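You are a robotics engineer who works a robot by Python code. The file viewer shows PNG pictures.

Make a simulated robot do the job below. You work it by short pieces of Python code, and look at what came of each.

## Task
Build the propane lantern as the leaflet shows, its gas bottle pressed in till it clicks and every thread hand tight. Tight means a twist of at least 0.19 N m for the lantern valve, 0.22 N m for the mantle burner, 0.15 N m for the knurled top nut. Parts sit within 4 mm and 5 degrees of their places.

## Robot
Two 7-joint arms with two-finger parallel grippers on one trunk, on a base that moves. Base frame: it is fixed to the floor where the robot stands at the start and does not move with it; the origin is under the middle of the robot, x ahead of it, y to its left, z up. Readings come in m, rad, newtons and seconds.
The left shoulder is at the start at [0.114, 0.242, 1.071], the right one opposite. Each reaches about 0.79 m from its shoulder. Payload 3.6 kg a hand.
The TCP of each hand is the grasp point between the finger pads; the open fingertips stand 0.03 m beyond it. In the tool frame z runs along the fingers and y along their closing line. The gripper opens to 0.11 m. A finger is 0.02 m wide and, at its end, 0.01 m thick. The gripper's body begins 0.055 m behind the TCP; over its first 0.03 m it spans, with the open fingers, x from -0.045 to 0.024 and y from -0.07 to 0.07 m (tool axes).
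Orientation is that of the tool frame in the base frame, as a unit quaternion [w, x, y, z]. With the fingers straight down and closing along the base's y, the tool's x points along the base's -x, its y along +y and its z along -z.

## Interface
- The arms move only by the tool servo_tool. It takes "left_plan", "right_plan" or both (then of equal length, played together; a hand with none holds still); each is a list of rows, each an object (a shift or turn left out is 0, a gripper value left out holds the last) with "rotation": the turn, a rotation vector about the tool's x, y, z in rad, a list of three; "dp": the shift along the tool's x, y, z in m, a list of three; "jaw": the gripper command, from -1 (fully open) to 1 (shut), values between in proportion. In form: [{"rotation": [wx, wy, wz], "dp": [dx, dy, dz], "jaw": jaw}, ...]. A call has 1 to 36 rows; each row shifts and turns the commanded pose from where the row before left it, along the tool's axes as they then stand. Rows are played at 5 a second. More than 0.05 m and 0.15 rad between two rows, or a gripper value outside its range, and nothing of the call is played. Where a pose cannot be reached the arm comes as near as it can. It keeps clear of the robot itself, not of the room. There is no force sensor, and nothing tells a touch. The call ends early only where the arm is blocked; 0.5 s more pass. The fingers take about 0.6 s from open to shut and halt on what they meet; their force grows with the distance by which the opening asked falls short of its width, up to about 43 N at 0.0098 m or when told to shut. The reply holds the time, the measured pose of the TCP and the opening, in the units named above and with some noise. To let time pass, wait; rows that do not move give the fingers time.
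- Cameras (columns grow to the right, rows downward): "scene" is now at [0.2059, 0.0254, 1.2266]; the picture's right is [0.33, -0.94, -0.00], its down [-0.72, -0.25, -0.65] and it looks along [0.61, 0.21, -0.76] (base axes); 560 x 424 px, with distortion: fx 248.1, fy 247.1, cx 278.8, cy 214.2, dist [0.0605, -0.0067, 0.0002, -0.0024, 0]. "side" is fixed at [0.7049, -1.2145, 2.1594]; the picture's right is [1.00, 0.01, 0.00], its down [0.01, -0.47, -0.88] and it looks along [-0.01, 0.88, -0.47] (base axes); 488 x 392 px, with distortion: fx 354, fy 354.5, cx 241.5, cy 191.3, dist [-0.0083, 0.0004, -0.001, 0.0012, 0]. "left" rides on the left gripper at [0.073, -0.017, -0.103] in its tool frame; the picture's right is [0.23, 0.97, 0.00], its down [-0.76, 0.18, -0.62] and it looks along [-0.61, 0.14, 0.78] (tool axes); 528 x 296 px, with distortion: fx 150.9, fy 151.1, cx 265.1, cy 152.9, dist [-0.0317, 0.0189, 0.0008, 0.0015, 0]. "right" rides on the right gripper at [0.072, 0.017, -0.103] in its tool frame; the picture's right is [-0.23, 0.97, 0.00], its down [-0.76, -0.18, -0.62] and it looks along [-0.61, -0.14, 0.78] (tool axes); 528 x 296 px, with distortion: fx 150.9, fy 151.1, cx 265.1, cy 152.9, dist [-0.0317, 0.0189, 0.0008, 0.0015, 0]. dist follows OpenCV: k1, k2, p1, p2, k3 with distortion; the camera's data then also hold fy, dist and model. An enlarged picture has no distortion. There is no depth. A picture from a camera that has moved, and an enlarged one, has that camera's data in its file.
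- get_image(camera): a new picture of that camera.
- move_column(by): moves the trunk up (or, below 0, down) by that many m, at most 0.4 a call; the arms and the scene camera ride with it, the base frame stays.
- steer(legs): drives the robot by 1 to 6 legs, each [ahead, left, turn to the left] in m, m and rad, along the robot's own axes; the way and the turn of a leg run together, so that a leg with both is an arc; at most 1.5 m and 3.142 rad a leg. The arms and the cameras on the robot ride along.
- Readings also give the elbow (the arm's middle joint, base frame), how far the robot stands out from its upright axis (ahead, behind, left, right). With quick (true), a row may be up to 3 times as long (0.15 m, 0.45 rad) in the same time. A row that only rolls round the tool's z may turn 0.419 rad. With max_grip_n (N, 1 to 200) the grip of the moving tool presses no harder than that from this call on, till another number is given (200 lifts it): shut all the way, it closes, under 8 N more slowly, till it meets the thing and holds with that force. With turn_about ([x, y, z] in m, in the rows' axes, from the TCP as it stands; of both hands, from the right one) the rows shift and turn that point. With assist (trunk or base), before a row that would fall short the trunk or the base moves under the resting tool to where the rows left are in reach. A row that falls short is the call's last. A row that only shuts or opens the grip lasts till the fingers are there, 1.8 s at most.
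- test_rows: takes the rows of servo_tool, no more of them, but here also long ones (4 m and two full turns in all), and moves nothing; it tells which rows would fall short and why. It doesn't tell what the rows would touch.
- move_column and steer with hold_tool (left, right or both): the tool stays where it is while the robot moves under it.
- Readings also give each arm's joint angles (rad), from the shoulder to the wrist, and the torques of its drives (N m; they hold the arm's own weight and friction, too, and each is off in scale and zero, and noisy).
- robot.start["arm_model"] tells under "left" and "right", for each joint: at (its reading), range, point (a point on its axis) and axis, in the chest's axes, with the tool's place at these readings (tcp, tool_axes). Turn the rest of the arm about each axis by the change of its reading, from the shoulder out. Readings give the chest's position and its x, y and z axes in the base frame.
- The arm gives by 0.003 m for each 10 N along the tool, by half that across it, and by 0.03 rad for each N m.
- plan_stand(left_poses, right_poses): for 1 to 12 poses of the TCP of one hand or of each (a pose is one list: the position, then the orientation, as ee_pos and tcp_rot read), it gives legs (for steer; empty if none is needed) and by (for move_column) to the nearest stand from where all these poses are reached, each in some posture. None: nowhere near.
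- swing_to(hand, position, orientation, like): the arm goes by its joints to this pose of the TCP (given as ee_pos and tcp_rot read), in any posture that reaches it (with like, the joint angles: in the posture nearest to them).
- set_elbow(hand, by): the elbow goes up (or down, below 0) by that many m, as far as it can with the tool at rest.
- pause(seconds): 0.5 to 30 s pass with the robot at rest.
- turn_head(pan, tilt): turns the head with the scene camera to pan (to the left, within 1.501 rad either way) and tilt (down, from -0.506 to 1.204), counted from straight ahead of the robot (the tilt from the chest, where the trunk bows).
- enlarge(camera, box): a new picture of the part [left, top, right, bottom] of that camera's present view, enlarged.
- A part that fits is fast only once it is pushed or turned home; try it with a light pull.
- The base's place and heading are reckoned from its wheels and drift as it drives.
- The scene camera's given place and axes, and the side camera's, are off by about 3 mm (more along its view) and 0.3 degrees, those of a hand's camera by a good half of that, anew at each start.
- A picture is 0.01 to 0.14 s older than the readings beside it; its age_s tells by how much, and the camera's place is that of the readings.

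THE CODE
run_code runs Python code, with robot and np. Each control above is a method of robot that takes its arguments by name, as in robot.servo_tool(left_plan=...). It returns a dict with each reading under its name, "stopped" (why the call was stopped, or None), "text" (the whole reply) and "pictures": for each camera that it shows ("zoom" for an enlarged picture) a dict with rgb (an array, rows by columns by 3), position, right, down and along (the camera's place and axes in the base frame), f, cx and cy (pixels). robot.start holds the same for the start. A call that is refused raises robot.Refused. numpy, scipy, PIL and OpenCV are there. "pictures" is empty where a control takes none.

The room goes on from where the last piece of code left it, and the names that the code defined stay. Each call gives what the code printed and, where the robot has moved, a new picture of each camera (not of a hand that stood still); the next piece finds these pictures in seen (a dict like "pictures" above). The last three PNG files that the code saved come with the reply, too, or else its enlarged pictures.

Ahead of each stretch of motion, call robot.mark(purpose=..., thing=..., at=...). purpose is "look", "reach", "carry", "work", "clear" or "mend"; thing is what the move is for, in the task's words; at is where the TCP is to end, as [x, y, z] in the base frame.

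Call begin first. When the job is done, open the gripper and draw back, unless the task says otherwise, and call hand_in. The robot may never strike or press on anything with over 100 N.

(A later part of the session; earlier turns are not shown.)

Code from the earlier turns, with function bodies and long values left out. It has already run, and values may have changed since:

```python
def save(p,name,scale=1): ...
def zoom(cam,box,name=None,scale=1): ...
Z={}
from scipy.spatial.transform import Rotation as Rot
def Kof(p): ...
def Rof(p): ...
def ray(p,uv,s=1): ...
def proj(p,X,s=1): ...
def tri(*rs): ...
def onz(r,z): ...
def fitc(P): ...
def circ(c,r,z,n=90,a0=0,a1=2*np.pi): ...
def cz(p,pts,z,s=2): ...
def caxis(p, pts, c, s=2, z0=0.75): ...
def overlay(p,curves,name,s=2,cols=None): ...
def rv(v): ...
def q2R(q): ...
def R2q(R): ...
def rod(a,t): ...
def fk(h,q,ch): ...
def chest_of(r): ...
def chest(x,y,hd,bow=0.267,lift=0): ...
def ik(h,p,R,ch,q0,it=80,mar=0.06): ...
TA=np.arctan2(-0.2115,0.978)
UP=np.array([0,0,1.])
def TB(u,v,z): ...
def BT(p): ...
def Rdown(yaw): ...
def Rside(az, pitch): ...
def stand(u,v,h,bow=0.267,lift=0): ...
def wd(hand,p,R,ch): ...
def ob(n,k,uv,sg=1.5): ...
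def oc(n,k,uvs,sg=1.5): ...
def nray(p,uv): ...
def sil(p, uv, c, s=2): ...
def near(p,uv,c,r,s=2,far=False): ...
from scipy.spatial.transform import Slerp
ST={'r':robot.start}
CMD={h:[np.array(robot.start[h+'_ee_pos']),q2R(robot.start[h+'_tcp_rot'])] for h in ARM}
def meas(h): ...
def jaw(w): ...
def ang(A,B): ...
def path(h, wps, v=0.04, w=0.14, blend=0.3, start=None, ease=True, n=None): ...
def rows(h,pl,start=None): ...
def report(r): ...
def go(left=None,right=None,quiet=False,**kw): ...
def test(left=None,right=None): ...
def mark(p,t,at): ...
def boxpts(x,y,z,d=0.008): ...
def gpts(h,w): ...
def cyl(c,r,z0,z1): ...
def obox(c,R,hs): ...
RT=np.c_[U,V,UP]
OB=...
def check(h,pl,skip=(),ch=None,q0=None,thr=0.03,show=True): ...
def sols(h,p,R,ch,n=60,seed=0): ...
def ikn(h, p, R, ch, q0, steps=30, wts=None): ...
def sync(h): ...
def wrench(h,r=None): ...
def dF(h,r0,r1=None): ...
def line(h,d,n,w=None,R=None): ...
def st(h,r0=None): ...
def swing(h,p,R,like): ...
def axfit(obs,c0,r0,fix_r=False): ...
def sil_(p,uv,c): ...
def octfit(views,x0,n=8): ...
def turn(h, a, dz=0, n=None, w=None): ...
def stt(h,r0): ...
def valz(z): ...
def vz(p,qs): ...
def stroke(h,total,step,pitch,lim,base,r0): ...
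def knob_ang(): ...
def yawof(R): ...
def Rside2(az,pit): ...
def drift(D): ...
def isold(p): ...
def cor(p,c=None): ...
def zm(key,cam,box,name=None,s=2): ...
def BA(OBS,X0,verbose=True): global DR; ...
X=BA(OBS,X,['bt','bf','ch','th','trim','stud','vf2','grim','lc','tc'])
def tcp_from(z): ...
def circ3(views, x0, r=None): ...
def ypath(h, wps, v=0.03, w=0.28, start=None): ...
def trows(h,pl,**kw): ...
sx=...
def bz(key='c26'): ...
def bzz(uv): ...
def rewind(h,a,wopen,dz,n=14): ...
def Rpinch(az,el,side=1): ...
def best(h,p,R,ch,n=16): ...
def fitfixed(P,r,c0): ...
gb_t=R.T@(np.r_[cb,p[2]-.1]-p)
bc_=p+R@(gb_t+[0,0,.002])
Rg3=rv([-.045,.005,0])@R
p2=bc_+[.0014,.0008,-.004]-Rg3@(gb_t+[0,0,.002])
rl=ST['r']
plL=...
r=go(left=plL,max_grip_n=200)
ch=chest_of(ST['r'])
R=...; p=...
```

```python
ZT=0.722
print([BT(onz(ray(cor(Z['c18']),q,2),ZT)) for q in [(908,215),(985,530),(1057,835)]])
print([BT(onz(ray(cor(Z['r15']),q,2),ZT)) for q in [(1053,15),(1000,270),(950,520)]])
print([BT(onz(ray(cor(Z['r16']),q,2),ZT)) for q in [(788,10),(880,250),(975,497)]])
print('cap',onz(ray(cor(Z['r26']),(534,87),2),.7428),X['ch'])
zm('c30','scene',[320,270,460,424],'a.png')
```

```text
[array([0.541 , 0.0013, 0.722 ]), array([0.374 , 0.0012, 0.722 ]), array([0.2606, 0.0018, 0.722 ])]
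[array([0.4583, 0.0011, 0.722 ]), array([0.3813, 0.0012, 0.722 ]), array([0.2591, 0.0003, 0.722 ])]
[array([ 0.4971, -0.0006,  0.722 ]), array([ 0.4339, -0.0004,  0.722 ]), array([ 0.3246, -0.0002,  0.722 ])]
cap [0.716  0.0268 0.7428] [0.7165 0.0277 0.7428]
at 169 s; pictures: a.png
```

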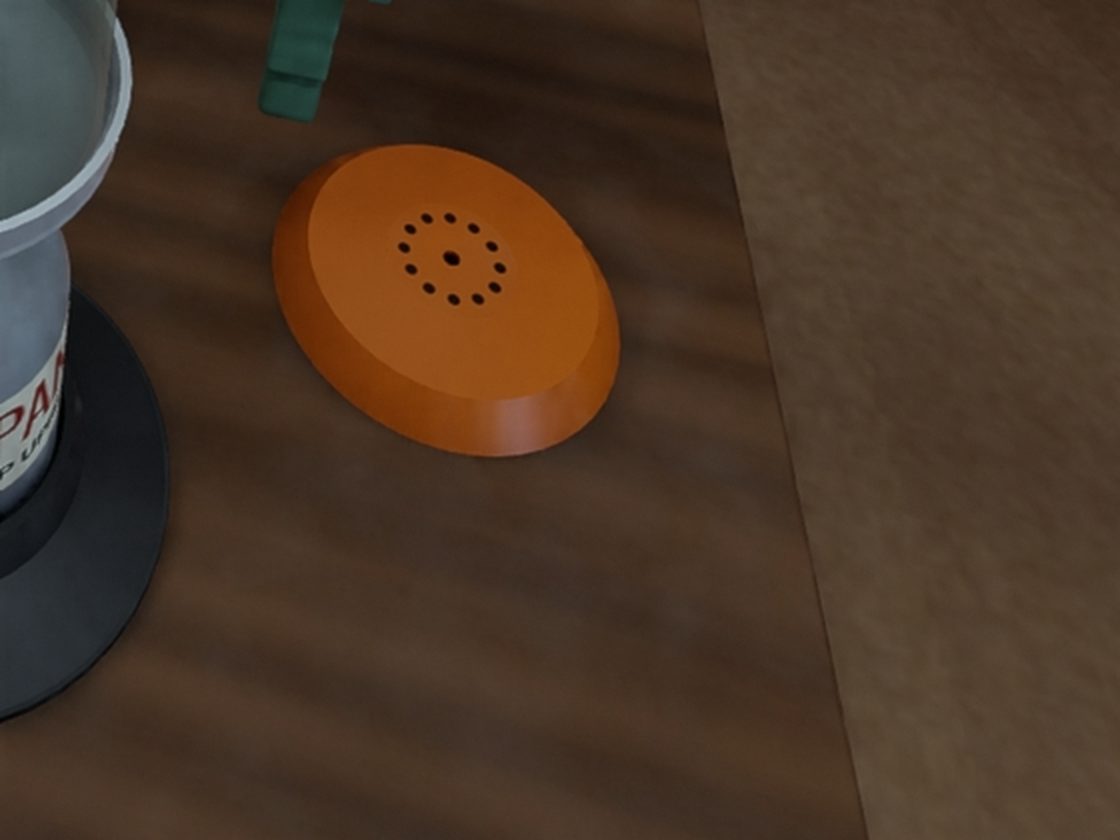

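```python
cc=BT(X['ch'])[:2]; ct=np.array([.25,.026]); dd=(ct-cc)/np.linalg.norm(ct-cc); Rs=Rdown(TA+np.arctan2(-dd[1],-dd[0]))
s0=TB(*(cc-.086*dd),.7575); s1=TB(*(ct-.0735*dd),.7575)
sync('right')
pl=path('right',[(s0+[0,0,.04],Rs,.06),(s0,Rs,.06,.6)],v=.03); check('right',pl+path('right',[(s1,)],start=pl[-1]),skip=['cap'])
mark('reach','orange cap',s0)
go(right=pl,quiet=True); st('right'); rr=ST['r']
if abs(meas('right')[0][2]-.7575)>.0015: CMD['right'][0][2]=meas('right')[0][2]
mark('work','orange cap',s1)
r=go(right=path('right',[(s1,Rs,.06)],v=.012)); st('right',rr)
zm('c30','scene',[340,290,480,424],'a.png'); zm('r27','right',[120,0,420,168],'b.png')
```

```text
right 14 rows; ik err 0.0001 q end [ 0.98  1.14 -1.12  1.93 -2.48  1.68  2.8 ] elbow [ 0.5246 -0.2407  1.0082] 
  near: {('body', 'tray'): (0.0296, 0), ('fing', 'table'): (0.005, 13), ('fing', 'apron'): (0.0275, 13)}
cmd z 0.7575 pos [0.7709 0.0928 0.757 ] err [ 0.2 -1.6 -0.5] rot [-0.001  0.002  0.   ] w 0.0597 F  [14.15, 4.02, 7.43, 3.05, 0.16, 0.02, 0.05] None
left pos [0.6166 0.3855 1.1037] err mm [ 1.6  0.5 -1.3] rot err [-0.001  0.006 -0.005] w 0.0293 
   q [2.395, 0.298, -1.817, 1.529, 2.756, -1.894, 1.791] tau [14.23, 1.62, 5.67, -3.71, 0.04, 0.12, -0.11] elbow [0.4058, 0.5827, 1.2756]
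right pos [ 0.6863 -0.0086  0.7573] err mm [-0.5  0.2 -0.2] rot err [-0.001  0.002  0.   ] w 0.0597 
   q [0.96, 1.14, -1.107, 1.923, -2.489, 1.674, 2.8] tau [9.97, 7.14, 6.21, 2.5, 0.25, 0.06, -0.05] elbow [0.5205, -0.2415, 1.0052]
t 174.5 stopped None chest [0.2389, 0.2079, 1.1188] base [0.1626, 0.1838, 0.31]
cmd z 0.7575 pos [ 0.6863 -0.0086  0.7573] err [-0.5  0.2 -0.2] rot [-0.001  0.002  0.   ] w 0.0597 F [-1.3 -4.3 -5.4] [9.97, 7.14, 6.21, 2.5, 0.25, 0.06, -0.05] None
at 174 s; pictures: scene, right, side, a.png, b.png
```

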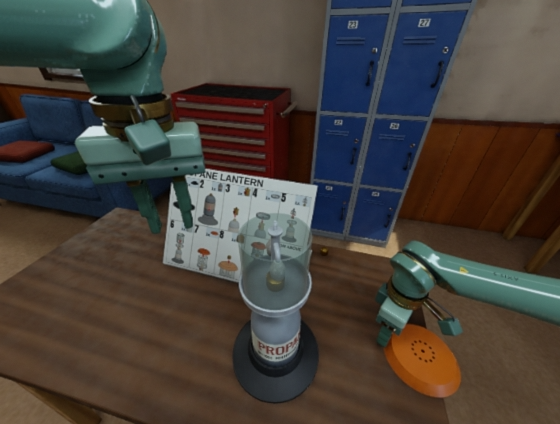

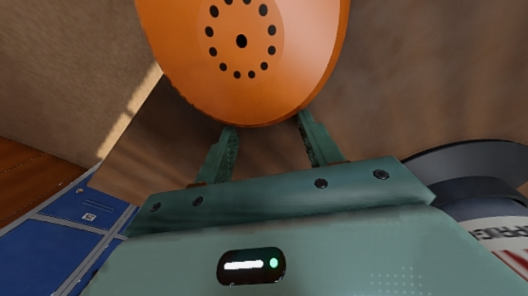

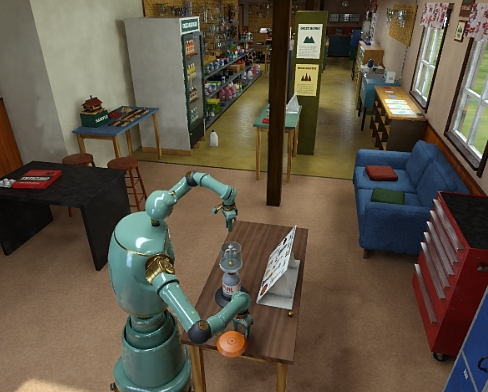

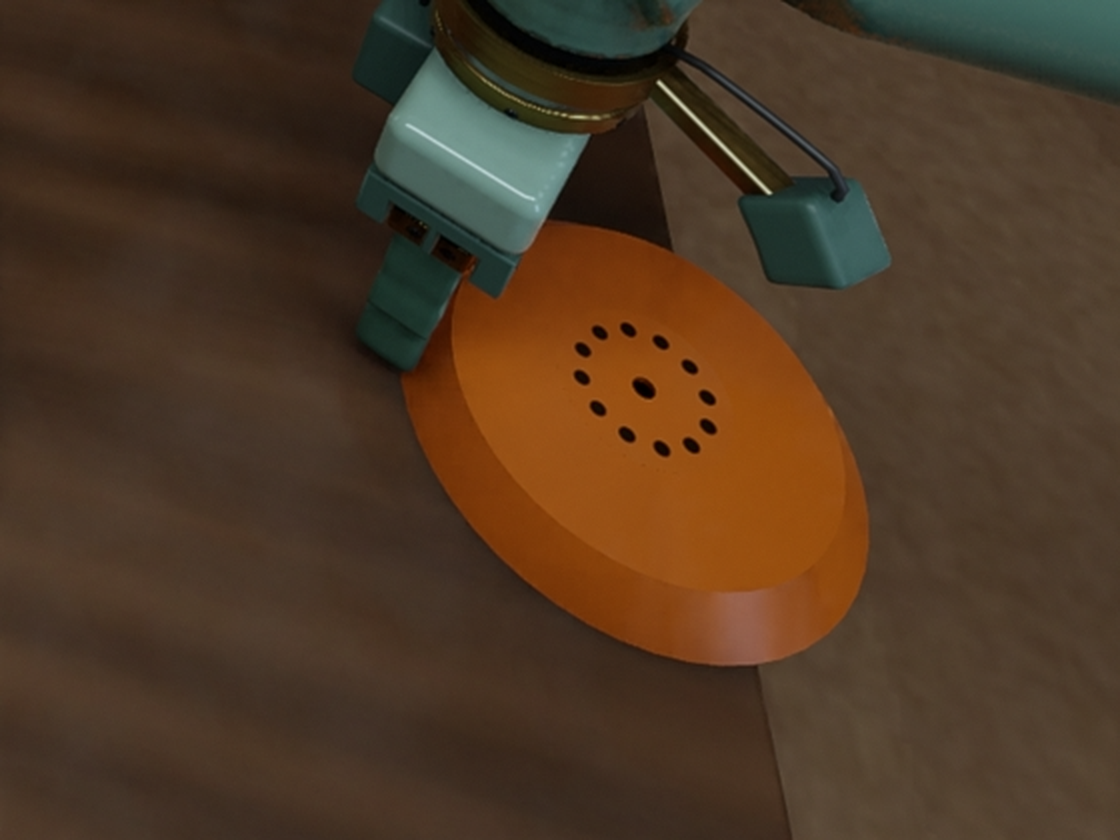

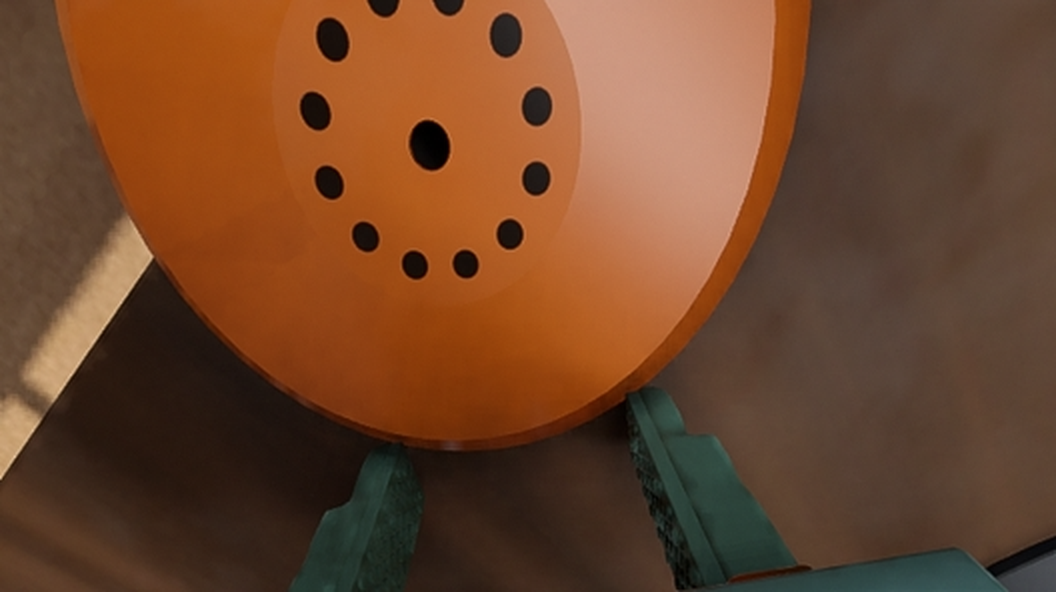

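```python
capc=tri(ray(cor(Z['c30']),(643,388),2),ray(cor(Z['r27']),(429,145),2)); print(capc,BT(capc[0]))
capc=onz(ray(cor(Z['r27']),(429,145),2),.7428); print(capc,BT(capc))
OB['cap']=cyl(capc,.0735,ZT,.743); OB['table']=obox(TB(.273,.551,ZT-.015),RT,np.array([.273,.55,.015]))
azp=TA+np.radians(74); el=np.radians(24); Rpn=Rpinch(azp,el,1); hp=np.array([np.cos(azp),np.sin(azp),0])
gp=np.r_[capc[:2],.730]-.0695*hp; prep=gp-.065*Rpn[:,2]+.002*Rpn[:,1]
p,R=CMD['right']; S_=Slerp([0,1],Rot.from_matrix([R,Rpn])); print(ang(R,Rpn))
pl=path('right',[(p+TB(*(-.006*dd),.03)-TB(0,0,0),R,.06),(TB(.25,-.03,.83),S_(.15).as_matrix(),.05),(TB(.225,-.13,.79),S_(.55).as_matrix(),.04),(prep-.015*hp+[0,0,.005],S_(.95).as_matrix(),.026),(prep,Rpn,.026,.6)],v=.03)
pl2=path('right',[(gp+.002*Rpn[:,1],)],start=pl[-1],v=.012)
Q=check('right',pl); print(np.round(np.array(Q)[::3],2)); check('right',pl2,q0=Q[-1],skip=['cap'])
trows('right',pl+pl2)
```

```text
(array([ 0.6427, -0.0648,  0.743 ]), [0.0009, 0.0009]) [0.252  0.0274 0.743 ]
[ 0.6421 -0.0654  0.7428] [0.2515 0.0267 0.7428]
2.2748162337053768
right 22 rows; ik err 0.0008 q end [ 0.12  0.7  -0.29  0.39 -1.24  2.8   1.02] elbow [ 0.3948 -0.1991  0.8642] 
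  near: {('fing', 'table'): (0.0157, 0), ('fing', 'cap'): (-0.0031, 0)}
[[ 0.99  1.15 -1.1   1.94 -2.48  1.71  2.79]
 [ 0.86  1.42 -0.96  2.05 -2.15  1.49  2.78]
 [ 0.75  1.79 -1.06  2.03 -1.49  1.04  2.51]
 [ 0.86  1.81 -1.42  1.76 -0.76  1.06  1.83]
 [ 0.87  1.68 -1.73  1.4  -0.36  1.52  1.27]
 [ 0.72  1.38 -1.9   1.06 -0.16  2.08  0.89]
 [ 0.39  1.01 -1.65  0.62 -0.4   2.8   0.58]
 [ 0.12  0.7  -0.29  0.39 -1.24  2.8   1.02]]
right 8 rows; ik err 0.0001 q end [-0.1   0.69 -0.07  0.93 -0.77  2.07  1.6 ] elbow [ 0.3466 -0.2195  0.8727] 
  near: {('fing', 'table'): (0.0039, 7)}
30 right hand would fall short: row 22 (row 22: joint 6 at its end (1 is at the shoulder); short by 0.004 m and 0.035 rad; another posture of the arm reaches the last pose; with assist the robot looks for a place from which the rows are in reach)
at 174 s; pictures: scene, side
```

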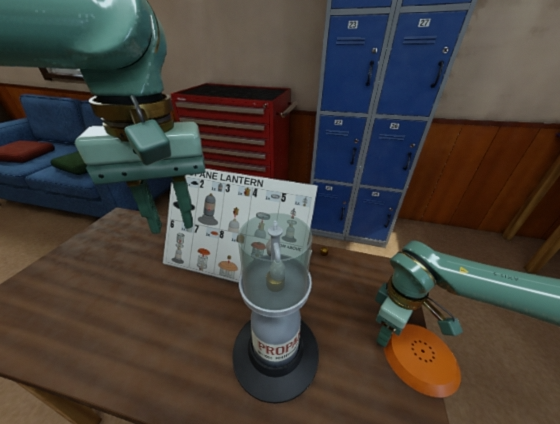

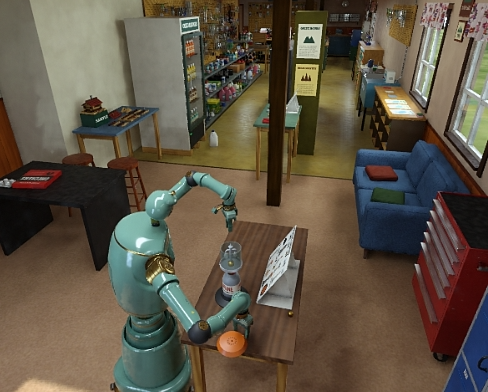

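```python
azp=TA+np.radians(66); el=np.radians(20); Rpn=Rpinch(azp,el,1); hp=np.array([np.cos(azp),np.sin(azp),0])
A_pt=np.r_[capc[:2],ZT]-.0725*hp; gp=A_pt+.002*Rpn[:,2]+.0068*Rpn[:,1]; prep=gp-.050*Rpn[:,2]+.002*Rpn[:,1]
p,R=CMD['right']; S_=Slerp([0,1],Rot.from_matrix([R,Rpn]))
pl=path('right',[(p+TB(*(-.008*dd),.035)-TB(0,0,0),R,.06),(TB(.27,-.02,.835),S_(.12).as_matrix(),.05),(TB(.25,-.12,.81),S_(.55).as_matrix(),.04),(prep-.012*hp+[0,0,.012],S_(.92).as_matrix(),.027),(prep,Rpn,.027,.6)],v=.03,w=.13)
pl2=path('right',[(gp+.002*Rpn[:,1],)],start=pl[-1],v=.012)
Q=check('right',pl[1:]); print(np.round(np.array(Q)[::3],2)); check('right',pl2,q0=Q[-1],skip=['cap'])
trows('right',pl+pl2)
# onward: lift and carry to the lantern
azq=TA+np.radians(112); Rq=Rpinch(azq,np.radians(27),1); hq=np.array([np.cos(azq),np.sin(azq),0]); gq=np.r_[sx[:2],1.10]-.07*hq
pl3=path('right',[(gp+[0,0,.06],),(TB(.27,.05,.95),Rpinch(TA+np.radians(85),np.radians(28),1)),(gq-.09*hq+[0,0,.01],Rq),(gq,),(gq-[0,0,.04],)],start=pl2[-1],v=.04)
Q=check('right',pl3,q0=Q[-1],skip=['cap']); print(np.round(np.array(Q)[::2],2))
trows('right',pl[1::2]+[pl[-1],pl2[-1]]+pl3)
```

```text
right 23 rows; ik err 0.0001 q end [ 0.46  1.04 -1.88  0.94  0.04  2.65  0.57] elbow [ 0.4433 -0.2477  0.9315] 
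  near: {('fing', 'cap'): (0.0135, 0)}
[[ 1.02  1.16 -1.09  1.96 -2.46  1.75  2.77]
 [ 0.85  1.51 -0.95  2.05 -2.04  1.42  2.74]
 [ 0.8   1.78 -1.1   1.96 -1.38  1.02  2.44]
 [ 0.9   1.81 -1.43  1.74 -0.71  1.04  1.87]
 [ 0.95  1.73 -1.72  1.47 -0.3   1.4   1.39]
 [ 0.85  1.51 -1.97  1.3   0.02  1.78  1.01]
 [ 0.61  1.23 -2.    1.1   0.1   2.32  0.68]
 [ 0.47  1.06 -1.89  0.95  0.04  2.62  0.57]]
right 7 rows; ik err 0.0002 q end [ 0.65  1.09 -2.    1.14  0.23  2.4   0.67] elbow [ 0.4688 -0.2502  0.9538] 
  near: {('fing', 'table'): (0.0044, 6)}
31 every row is in reach
right 17 rows; ik err 0.0 q end [ 1.49  1.18 -1.68  2.03  0.4   1.08  1.93] elbow [ 0.5493 -0.2368  1.0646] 
  near: {('fing', 'table'): (0.0115, 0), ('fing', 'globe'): (-0.0086, 16), ('fing', 'burner'): (0.004, 16), ('fing', 'burnertop'): (0.0217, 16), ('fing', 'burnerstud'): (0.0287, 16)}
[[ 0.7   1.14 -2.03  1.22  0.24  2.37  0.67]
 [ 0.88  1.34 -2.08  1.51  0.27  2.16  0.8 ]
 [ 1.09  1.47 -2.05  1.67  0.26  1.93  1.08]
 [ 1.25  1.53 -1.96  1.77  0.26  1.74  1.37]
 [ 1.38  1.56 -1.85  1.9   0.25  1.53  1.66]
 [ 1.5   1.52 -1.74  1.99  0.24  1.36  1.95]
 [ 1.6   1.4  -1.67  2.03  0.27  1.22  2.15]
 [ 1.57  1.23 -1.66  2.08  0.43  1.02  2.03]
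 [ 1.49  1.18 -1.68  2.03  0.4   1.08  1.93]]
31 every row is in reach
at 174 s; pictures: scene, side
```

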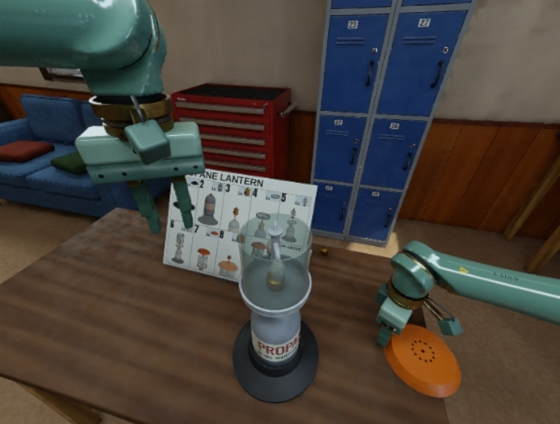

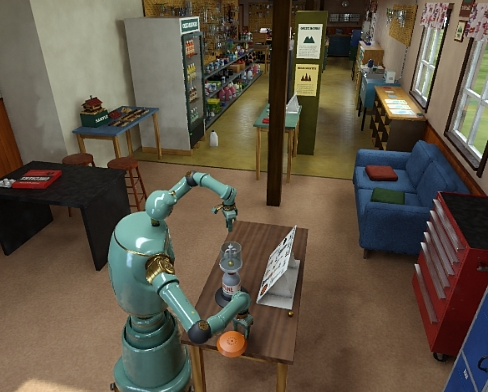

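```python
mark('reach','orange cap',gp)
r=go(right=pl)
zm('r28','right',[130,60,400,212],'a.png'); zm('s15','side',[195,320,255,375],'b.png'); zm('c30','scene',[380,310,520,424],'c.png')
```

```text
left pos [0.6165 0.3853 1.1038] err mm [ 1.5  0.3 -1.2] rot err [-0.001  0.006 -0.005] w 0.0293 
   q [2.391, 0.298, -1.817, 1.529, 2.754, -1.892, 1.789] tau [14.13, 1.34, 5.69, -3.68, 0.05, 0.12, -0.12] elbow [0.4039, 0.5849, 1.2823]
right pos [ 0.5709 -0.1639  0.716 ] err mm [ 0.  -1.1  2.1] rot err [-0.005  0.001 -0.001] w 0.0265 
   q [0.431, 1.025, -1.829, 0.904, 0.033, 2.63, 0.602] tau [1.92, 14.01, 1.03, -0.22, 0.5, 0.49, -0.09] elbow [0.4363, -0.2479, 0.9299]
t 179.6 stopped None chest [0.2387, 0.2057, 1.1206] base [0.1626, 0.1838, 0.31]
at 180 s; pictures: scene, right, side, a.png, b.png, c.png
```

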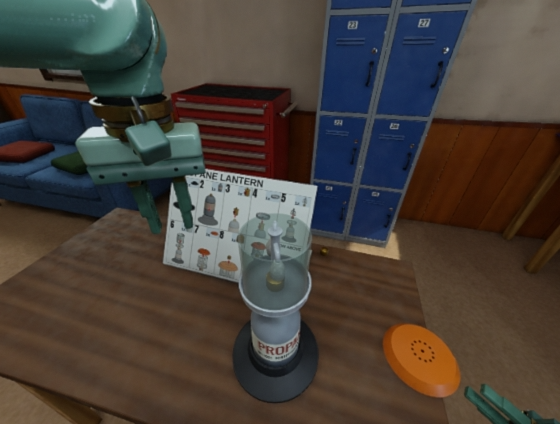

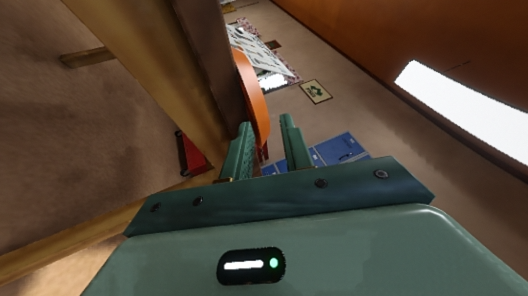

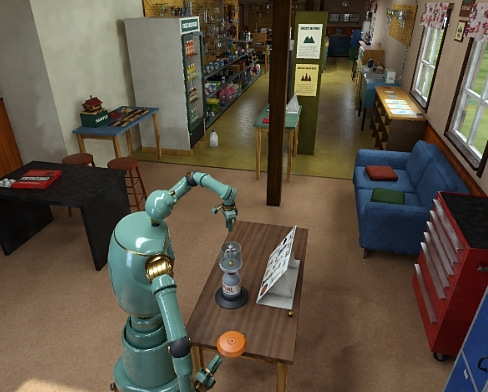

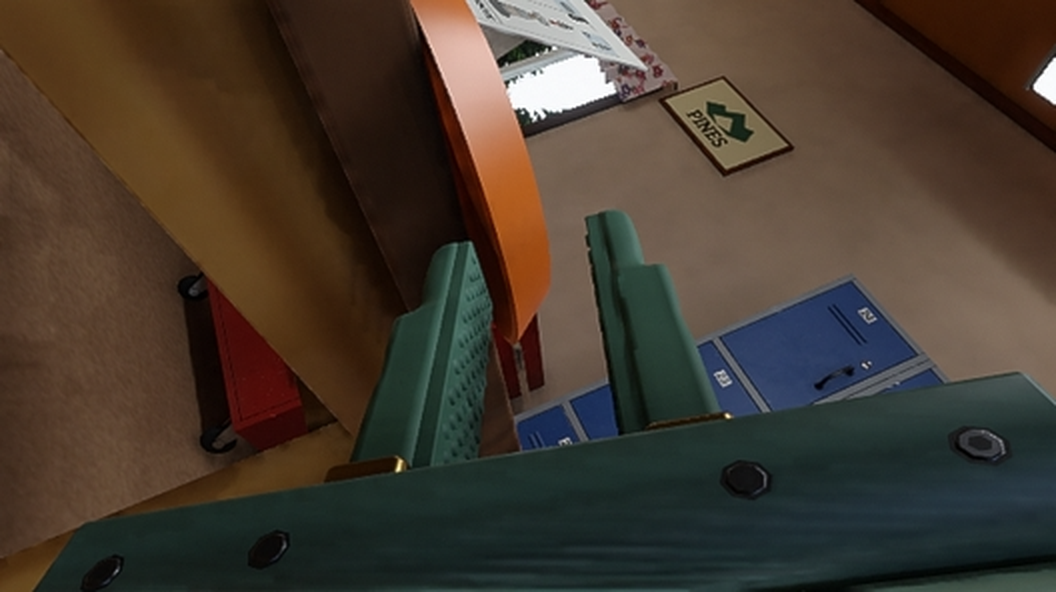

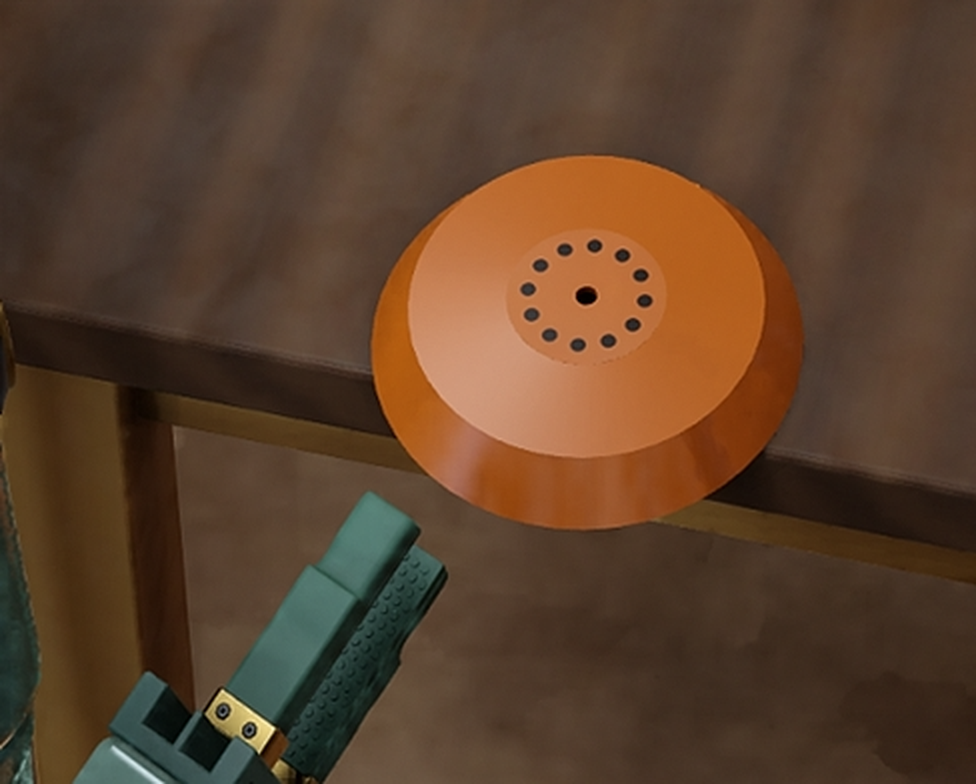

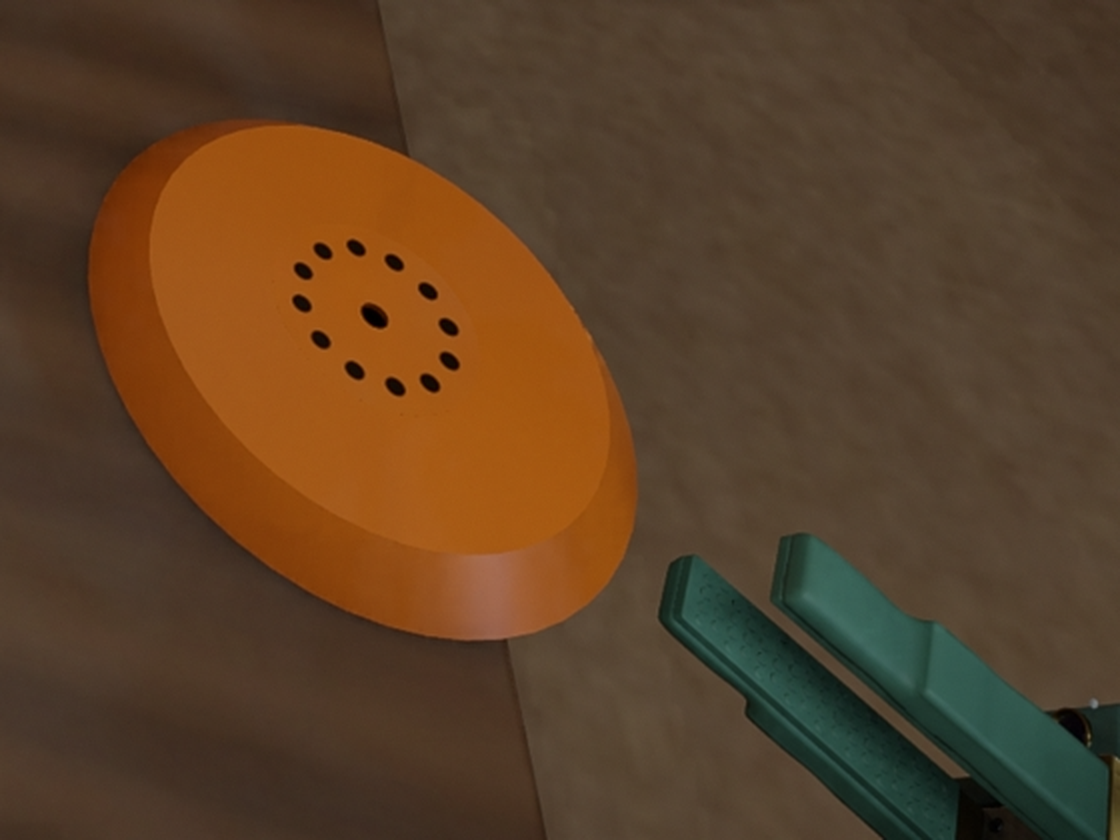

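```python
zm('r29','right',[215,70,315,160])
overlay(cor(Z['r29']),[circ(capc,.0735,ZT,200),circ(capc,.0604,ZT+.0188,200),np.array([TB(u,.001,ZT) for u in np.linspace(.1,.4,80)])],'a.png')
print(tri(ray(cor(Z['c30']),(374,316),2),ray(cor(Z['s15']),(586,295),2)),capc)
```

```text
(array([ 0.6435, -0.0648,  0.7425]), [0.0002, 0.0002]) [ 0.6421 -0.0654  0.7428]
at 180 s; pictures: a.png
```

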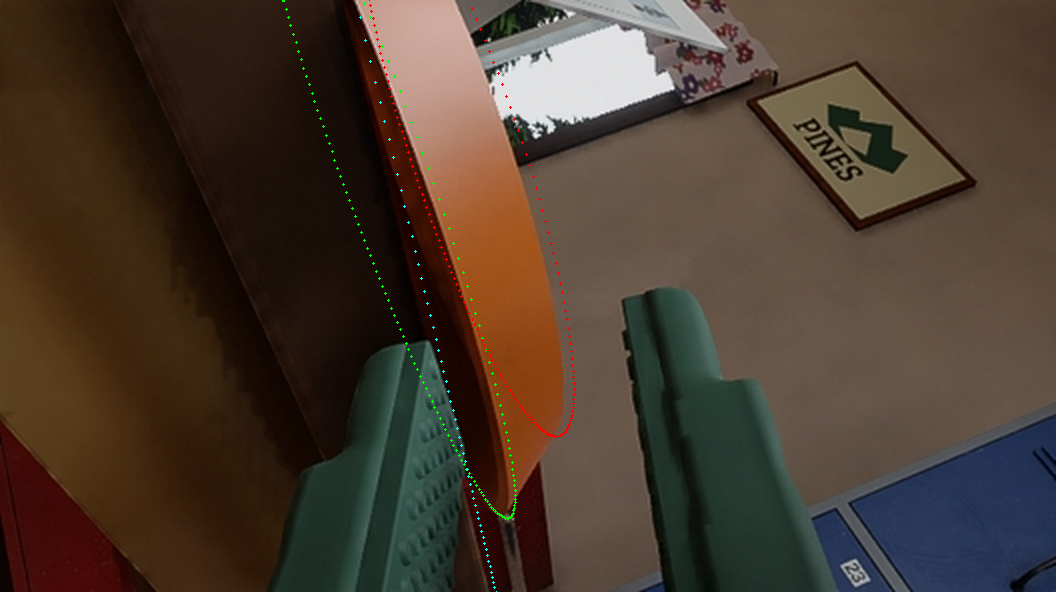

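```python
sync('right'); rr=ST['r']
g1=gp+.0008*Rpn[:,1]+[.0005,.0003,0]
go(right=path('right',[(g1,Rpn,.027)],v=.012),quiet=True); st('right',rr)
zm('r29','right',[215,70,315,160],'a.png')
```

```text
cmd z 0.7298 pos [ 0.5985 -0.1251  0.7283] err [-0.9 -0.9 -1.5] rot [0.005 0.003 0.001] w 0.0265 F [1.5 4.4 2.1] [3.53, 11.97, 1.33, 0.55, 0.28, 0.59, 0.05] None
at 181 s; pictures: scene, right, side, a.png
```

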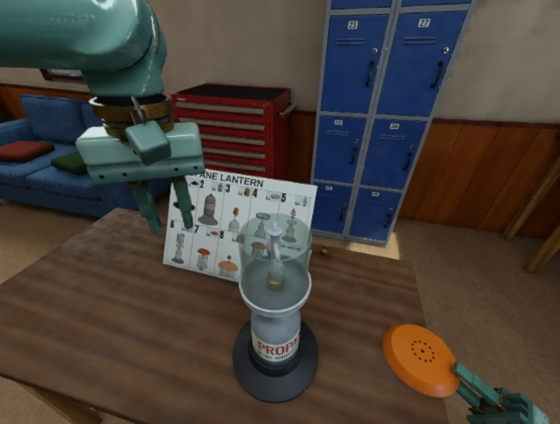

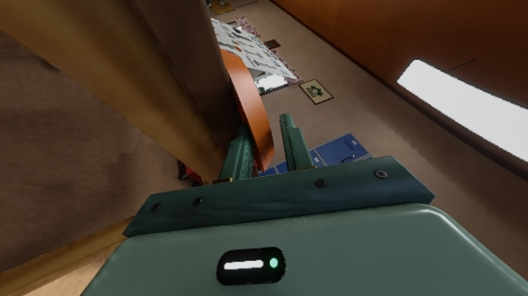

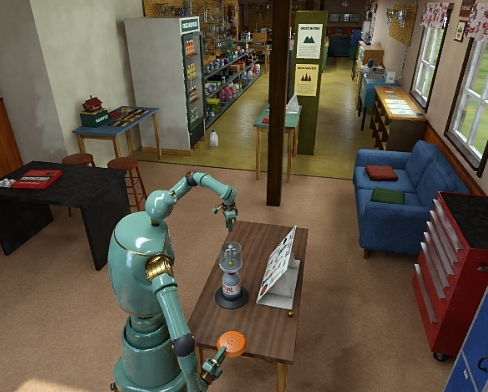

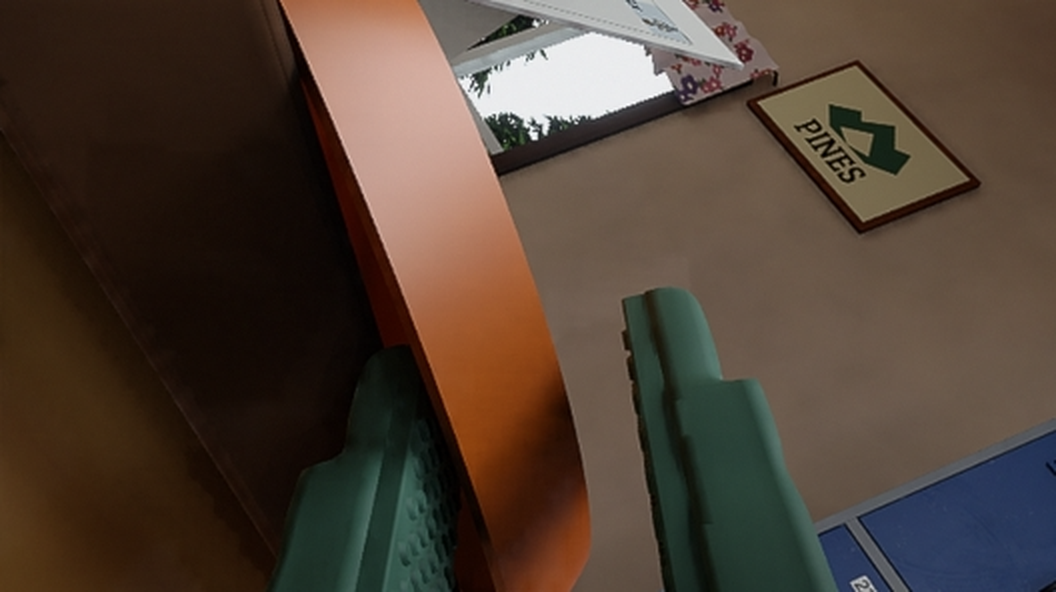

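```python
g2=g1+.002*hp+[0,0,.0015]
go(right=[(g2,Rpn,.020),(g2,Rpn,.014),(g2,Rpn,0.0)],quiet=True,max_grip_n=30); st('right',rr)
zm('r30','right',[130,20,400,172],'a.png')
mark('carry','orange cap',gq-[0,0,.03])
go(right=path('right',[(g2+[0,0,.04]+.005*hp,Rpinch(azp,np.radians(24),1))],v=.01),quiet=True); st('right',rr)
zm('r31','right',[130,20,400,172],'b.png'); zm('c30','scene',[370,290,510,424],'c.png')
```

```text
cmd z 0.7313 pos [ 0.6001 -0.1234  0.7304] err [-0.5 -0.8 -0.9] rot [ 0.011 -0.002  0.   ] w 0.0136 F [ 2.6  5.2 -0.1] [3.21, 11.12, 1.72, 0.1, 0.27, 0.4, 0.03] None
cmd z 0.7713 pos [ 0.6046 -0.1188  0.7711] err [ 1.1 -0.2 -0.2] rot [0.004 0.005 0.002] w 0.0111 F [1.6 4.4 5. ] [3.66, 12.7, 2.82, 0.78, 0.25, 0.79, 0.04] None
at 184 s; pictures: scene, right, side, a.png, b.png, c.png
```

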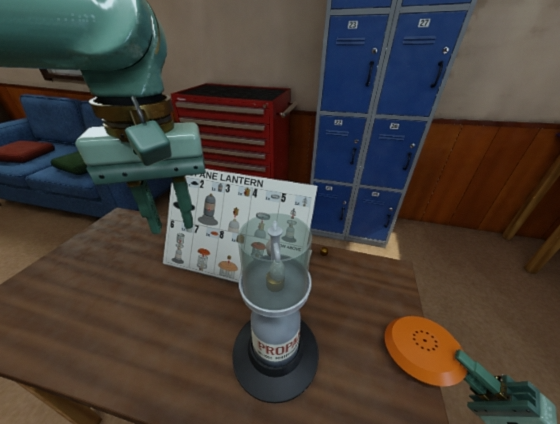

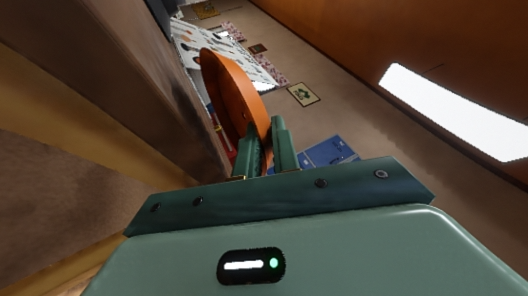

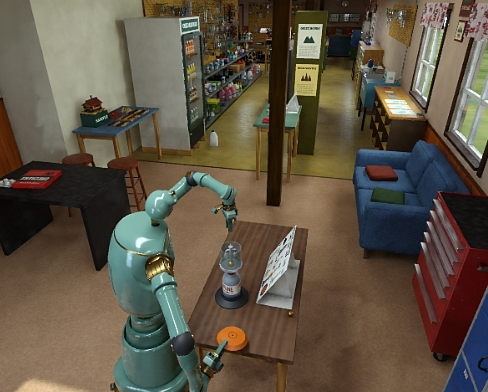

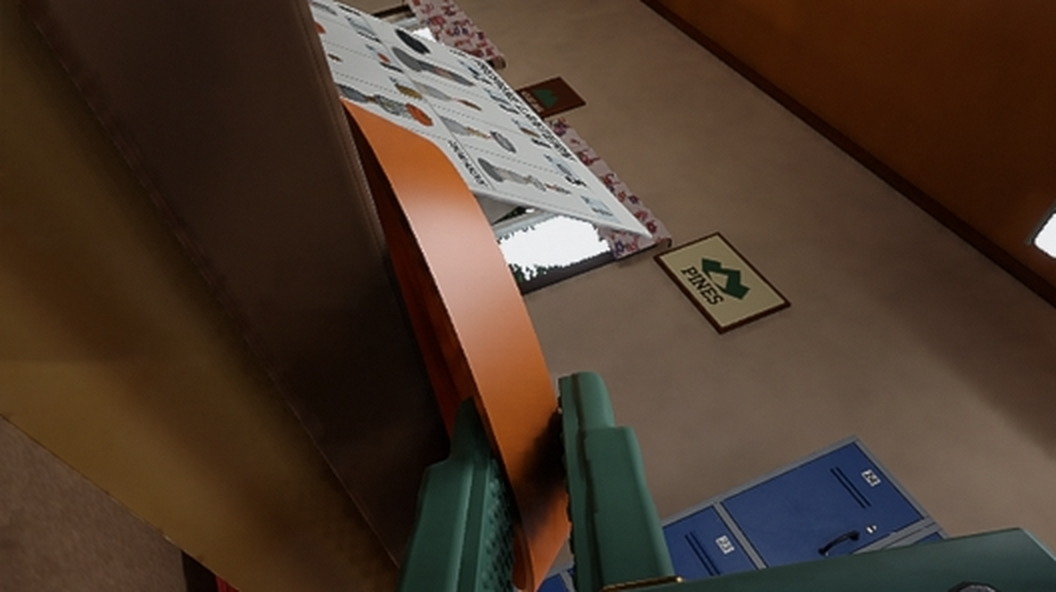

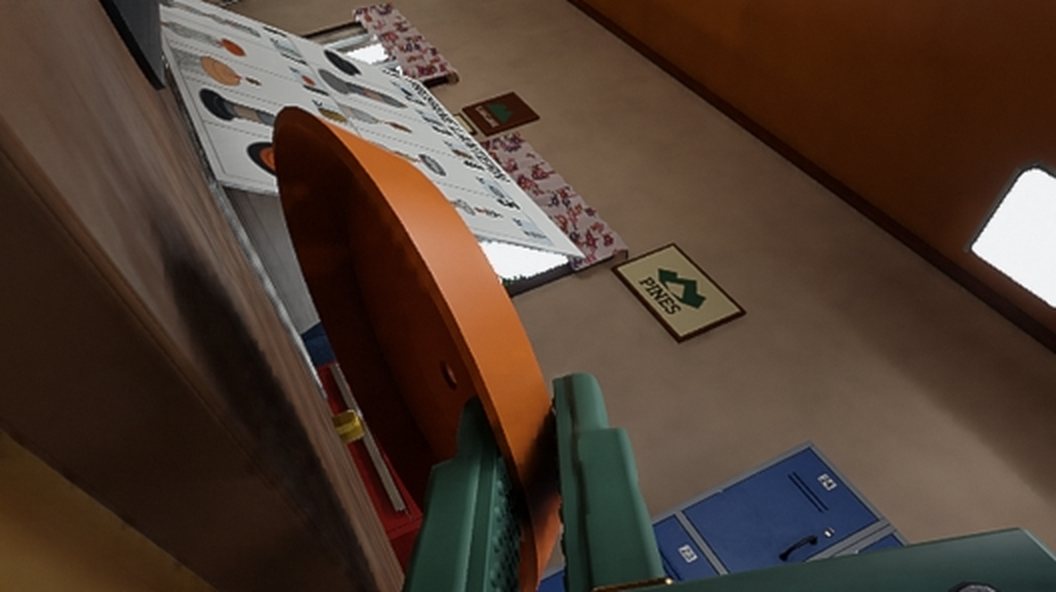

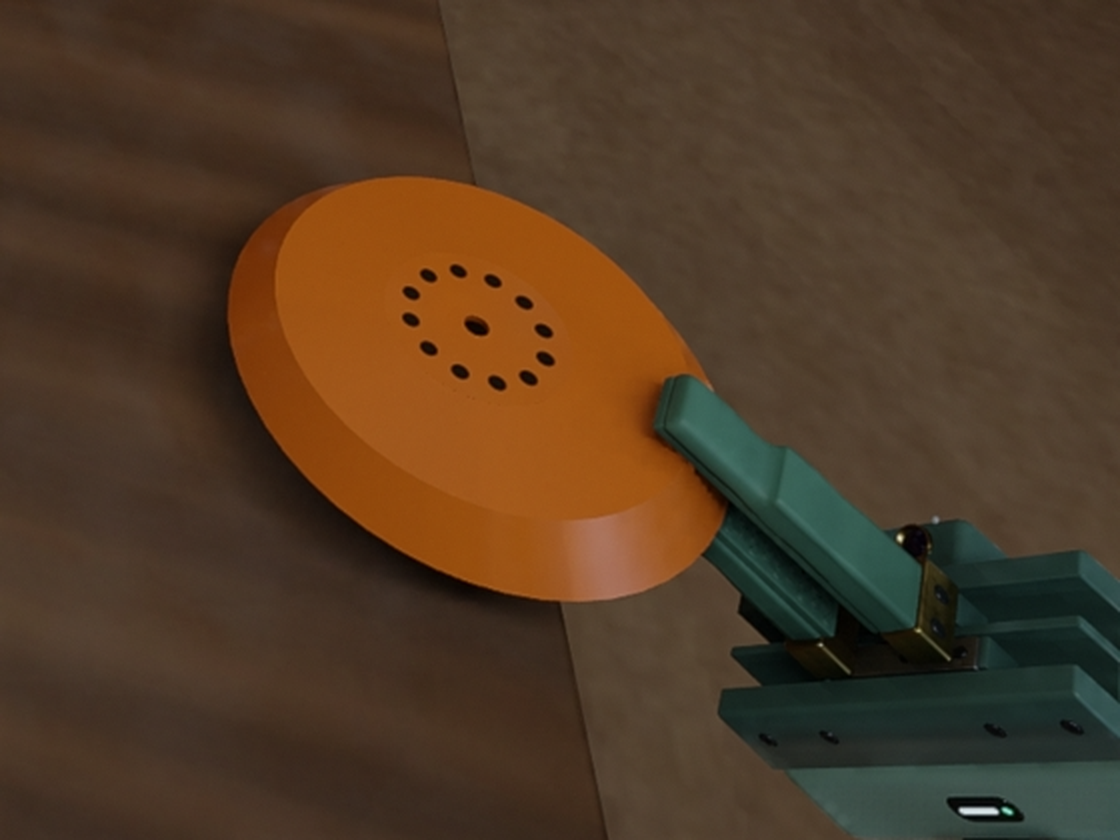

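```python
zm('s15','side',[205,318,260,362],'b.png'); zm('r32','right',[195,35,285,165],'a.png')
```

```text
at 184 s; pictures: b.png, a.png
```

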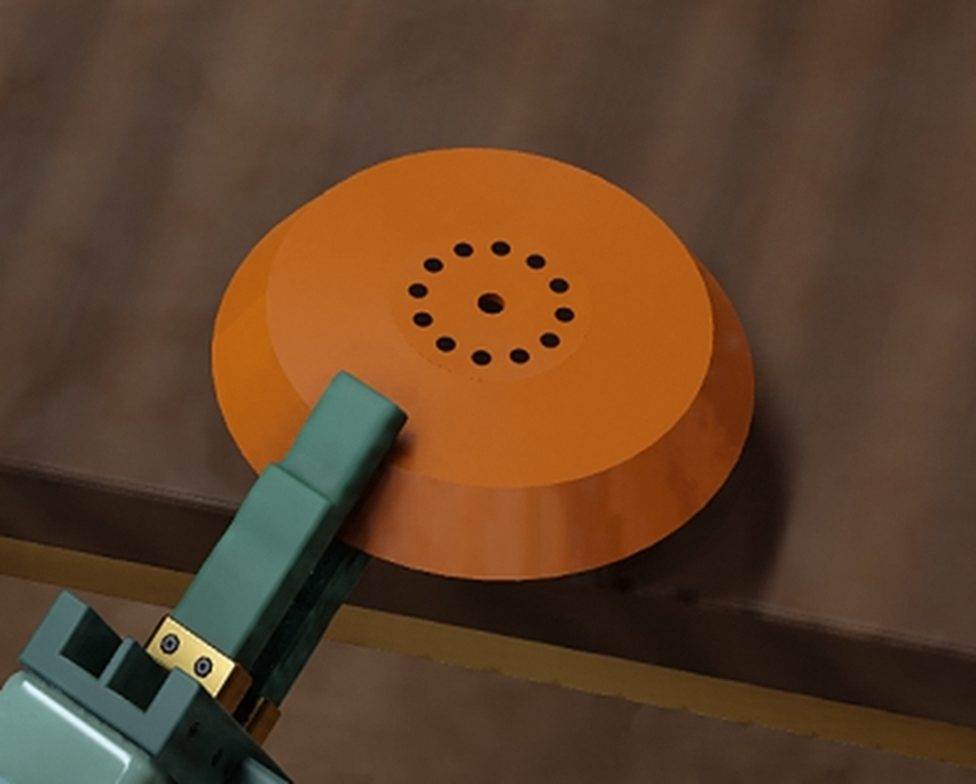

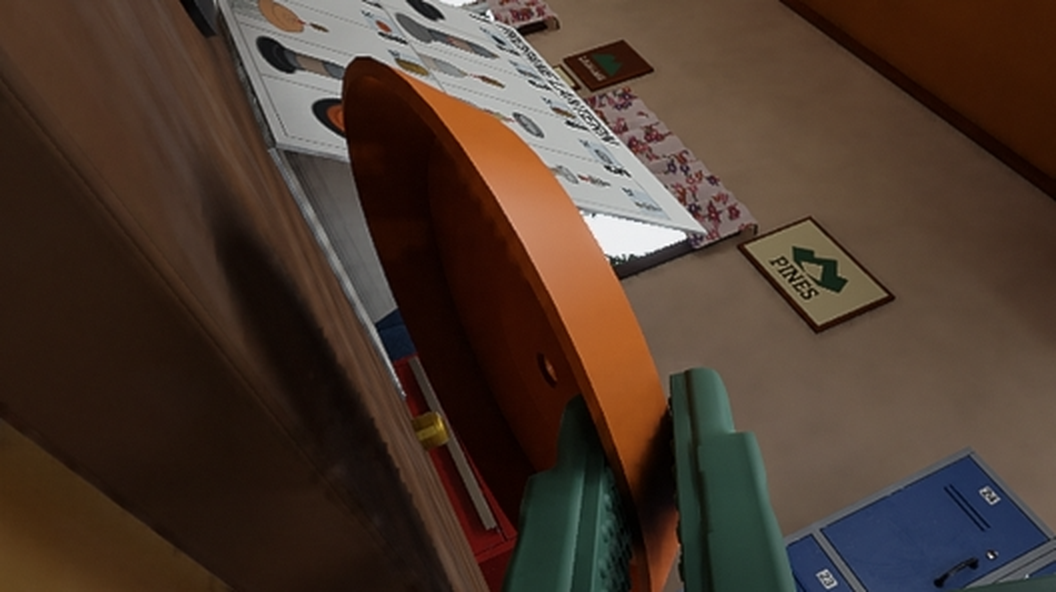

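```python
p,R=meas('right')
Ht,e=tri(ray(cor(Z['c30']),(477,325),2),ray(cor(Z['s15']),(490,303),2)); print('hole top',Ht,e)
x,e=circ3([(Z['s15'],[(212,350),(225,425),(258,475),(380,558),(500,580),(620,560),(710,495),(754,390)]),(Z['c30'],[(228,315),(245,390),(300,470),(400,550),(480,588),(570,602),(660,585),(715,530)]),(Z['r32'],[(355,57),(342,95),(360,200),(400,310),(450,160),(510,235),(570,340),(615,450)])],[.64,-.06,.745,0,0,.0735],r=.0735); print(x,e)
n=rv([x[3],x[4],0])@UP; print('n',n,'tilt',np.degrees(np.arccos(n[2])),'in tool',R.T@n,np.degrees(np.arcsin(R[:,2]@n)),'hole-rim',(Ht-x[:3])@n,np.cross(Ht-x[:3],n))
o,v=ray(cor(Z['r32']),(547,370),2); print('under hole', [ (np.round(np.linalg.norm(np.cross(Ht-t*n-o,v)),4)) for t in [0,.002,.003,.004,.005,.006]])
hT=R.T@(Ht-p); nT=R.T@n; print(hT)
zm('l14','left',[0,0,264,148]); zm('c29','scene',[245,200,305,255],'b.png'); zm('s16','side',[215,232,245,258],'c.png'); zm('l15','left',[60,20,150,71],'a.png')
```

```text
hole top [ 0.6474 -0.0606  0.777 ] [0.0004, 0.0004]
[ 0.646  -0.0629  0.7552 -0.1229  0.0901  0.0735] 0.0011076292589850864
n [0.0897 0.1224 0.9884] tilt 8.729355569781179 in tool [0.0056 0.8411 0.5408] 32.73831527258505 hole-rim 0.02201155683473438 [-0.0004  0.0006 -0.    ]
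under hole [np.float64(0.0055), np.float64(0.0039), np.float64(0.0033), np.float64(0.0028), np.float64(0.0026), np.float64(0.0028)]
[-0.0002 -0.024   0.0684]
at 184 s; pictures: b.png, c.png, a.png
```

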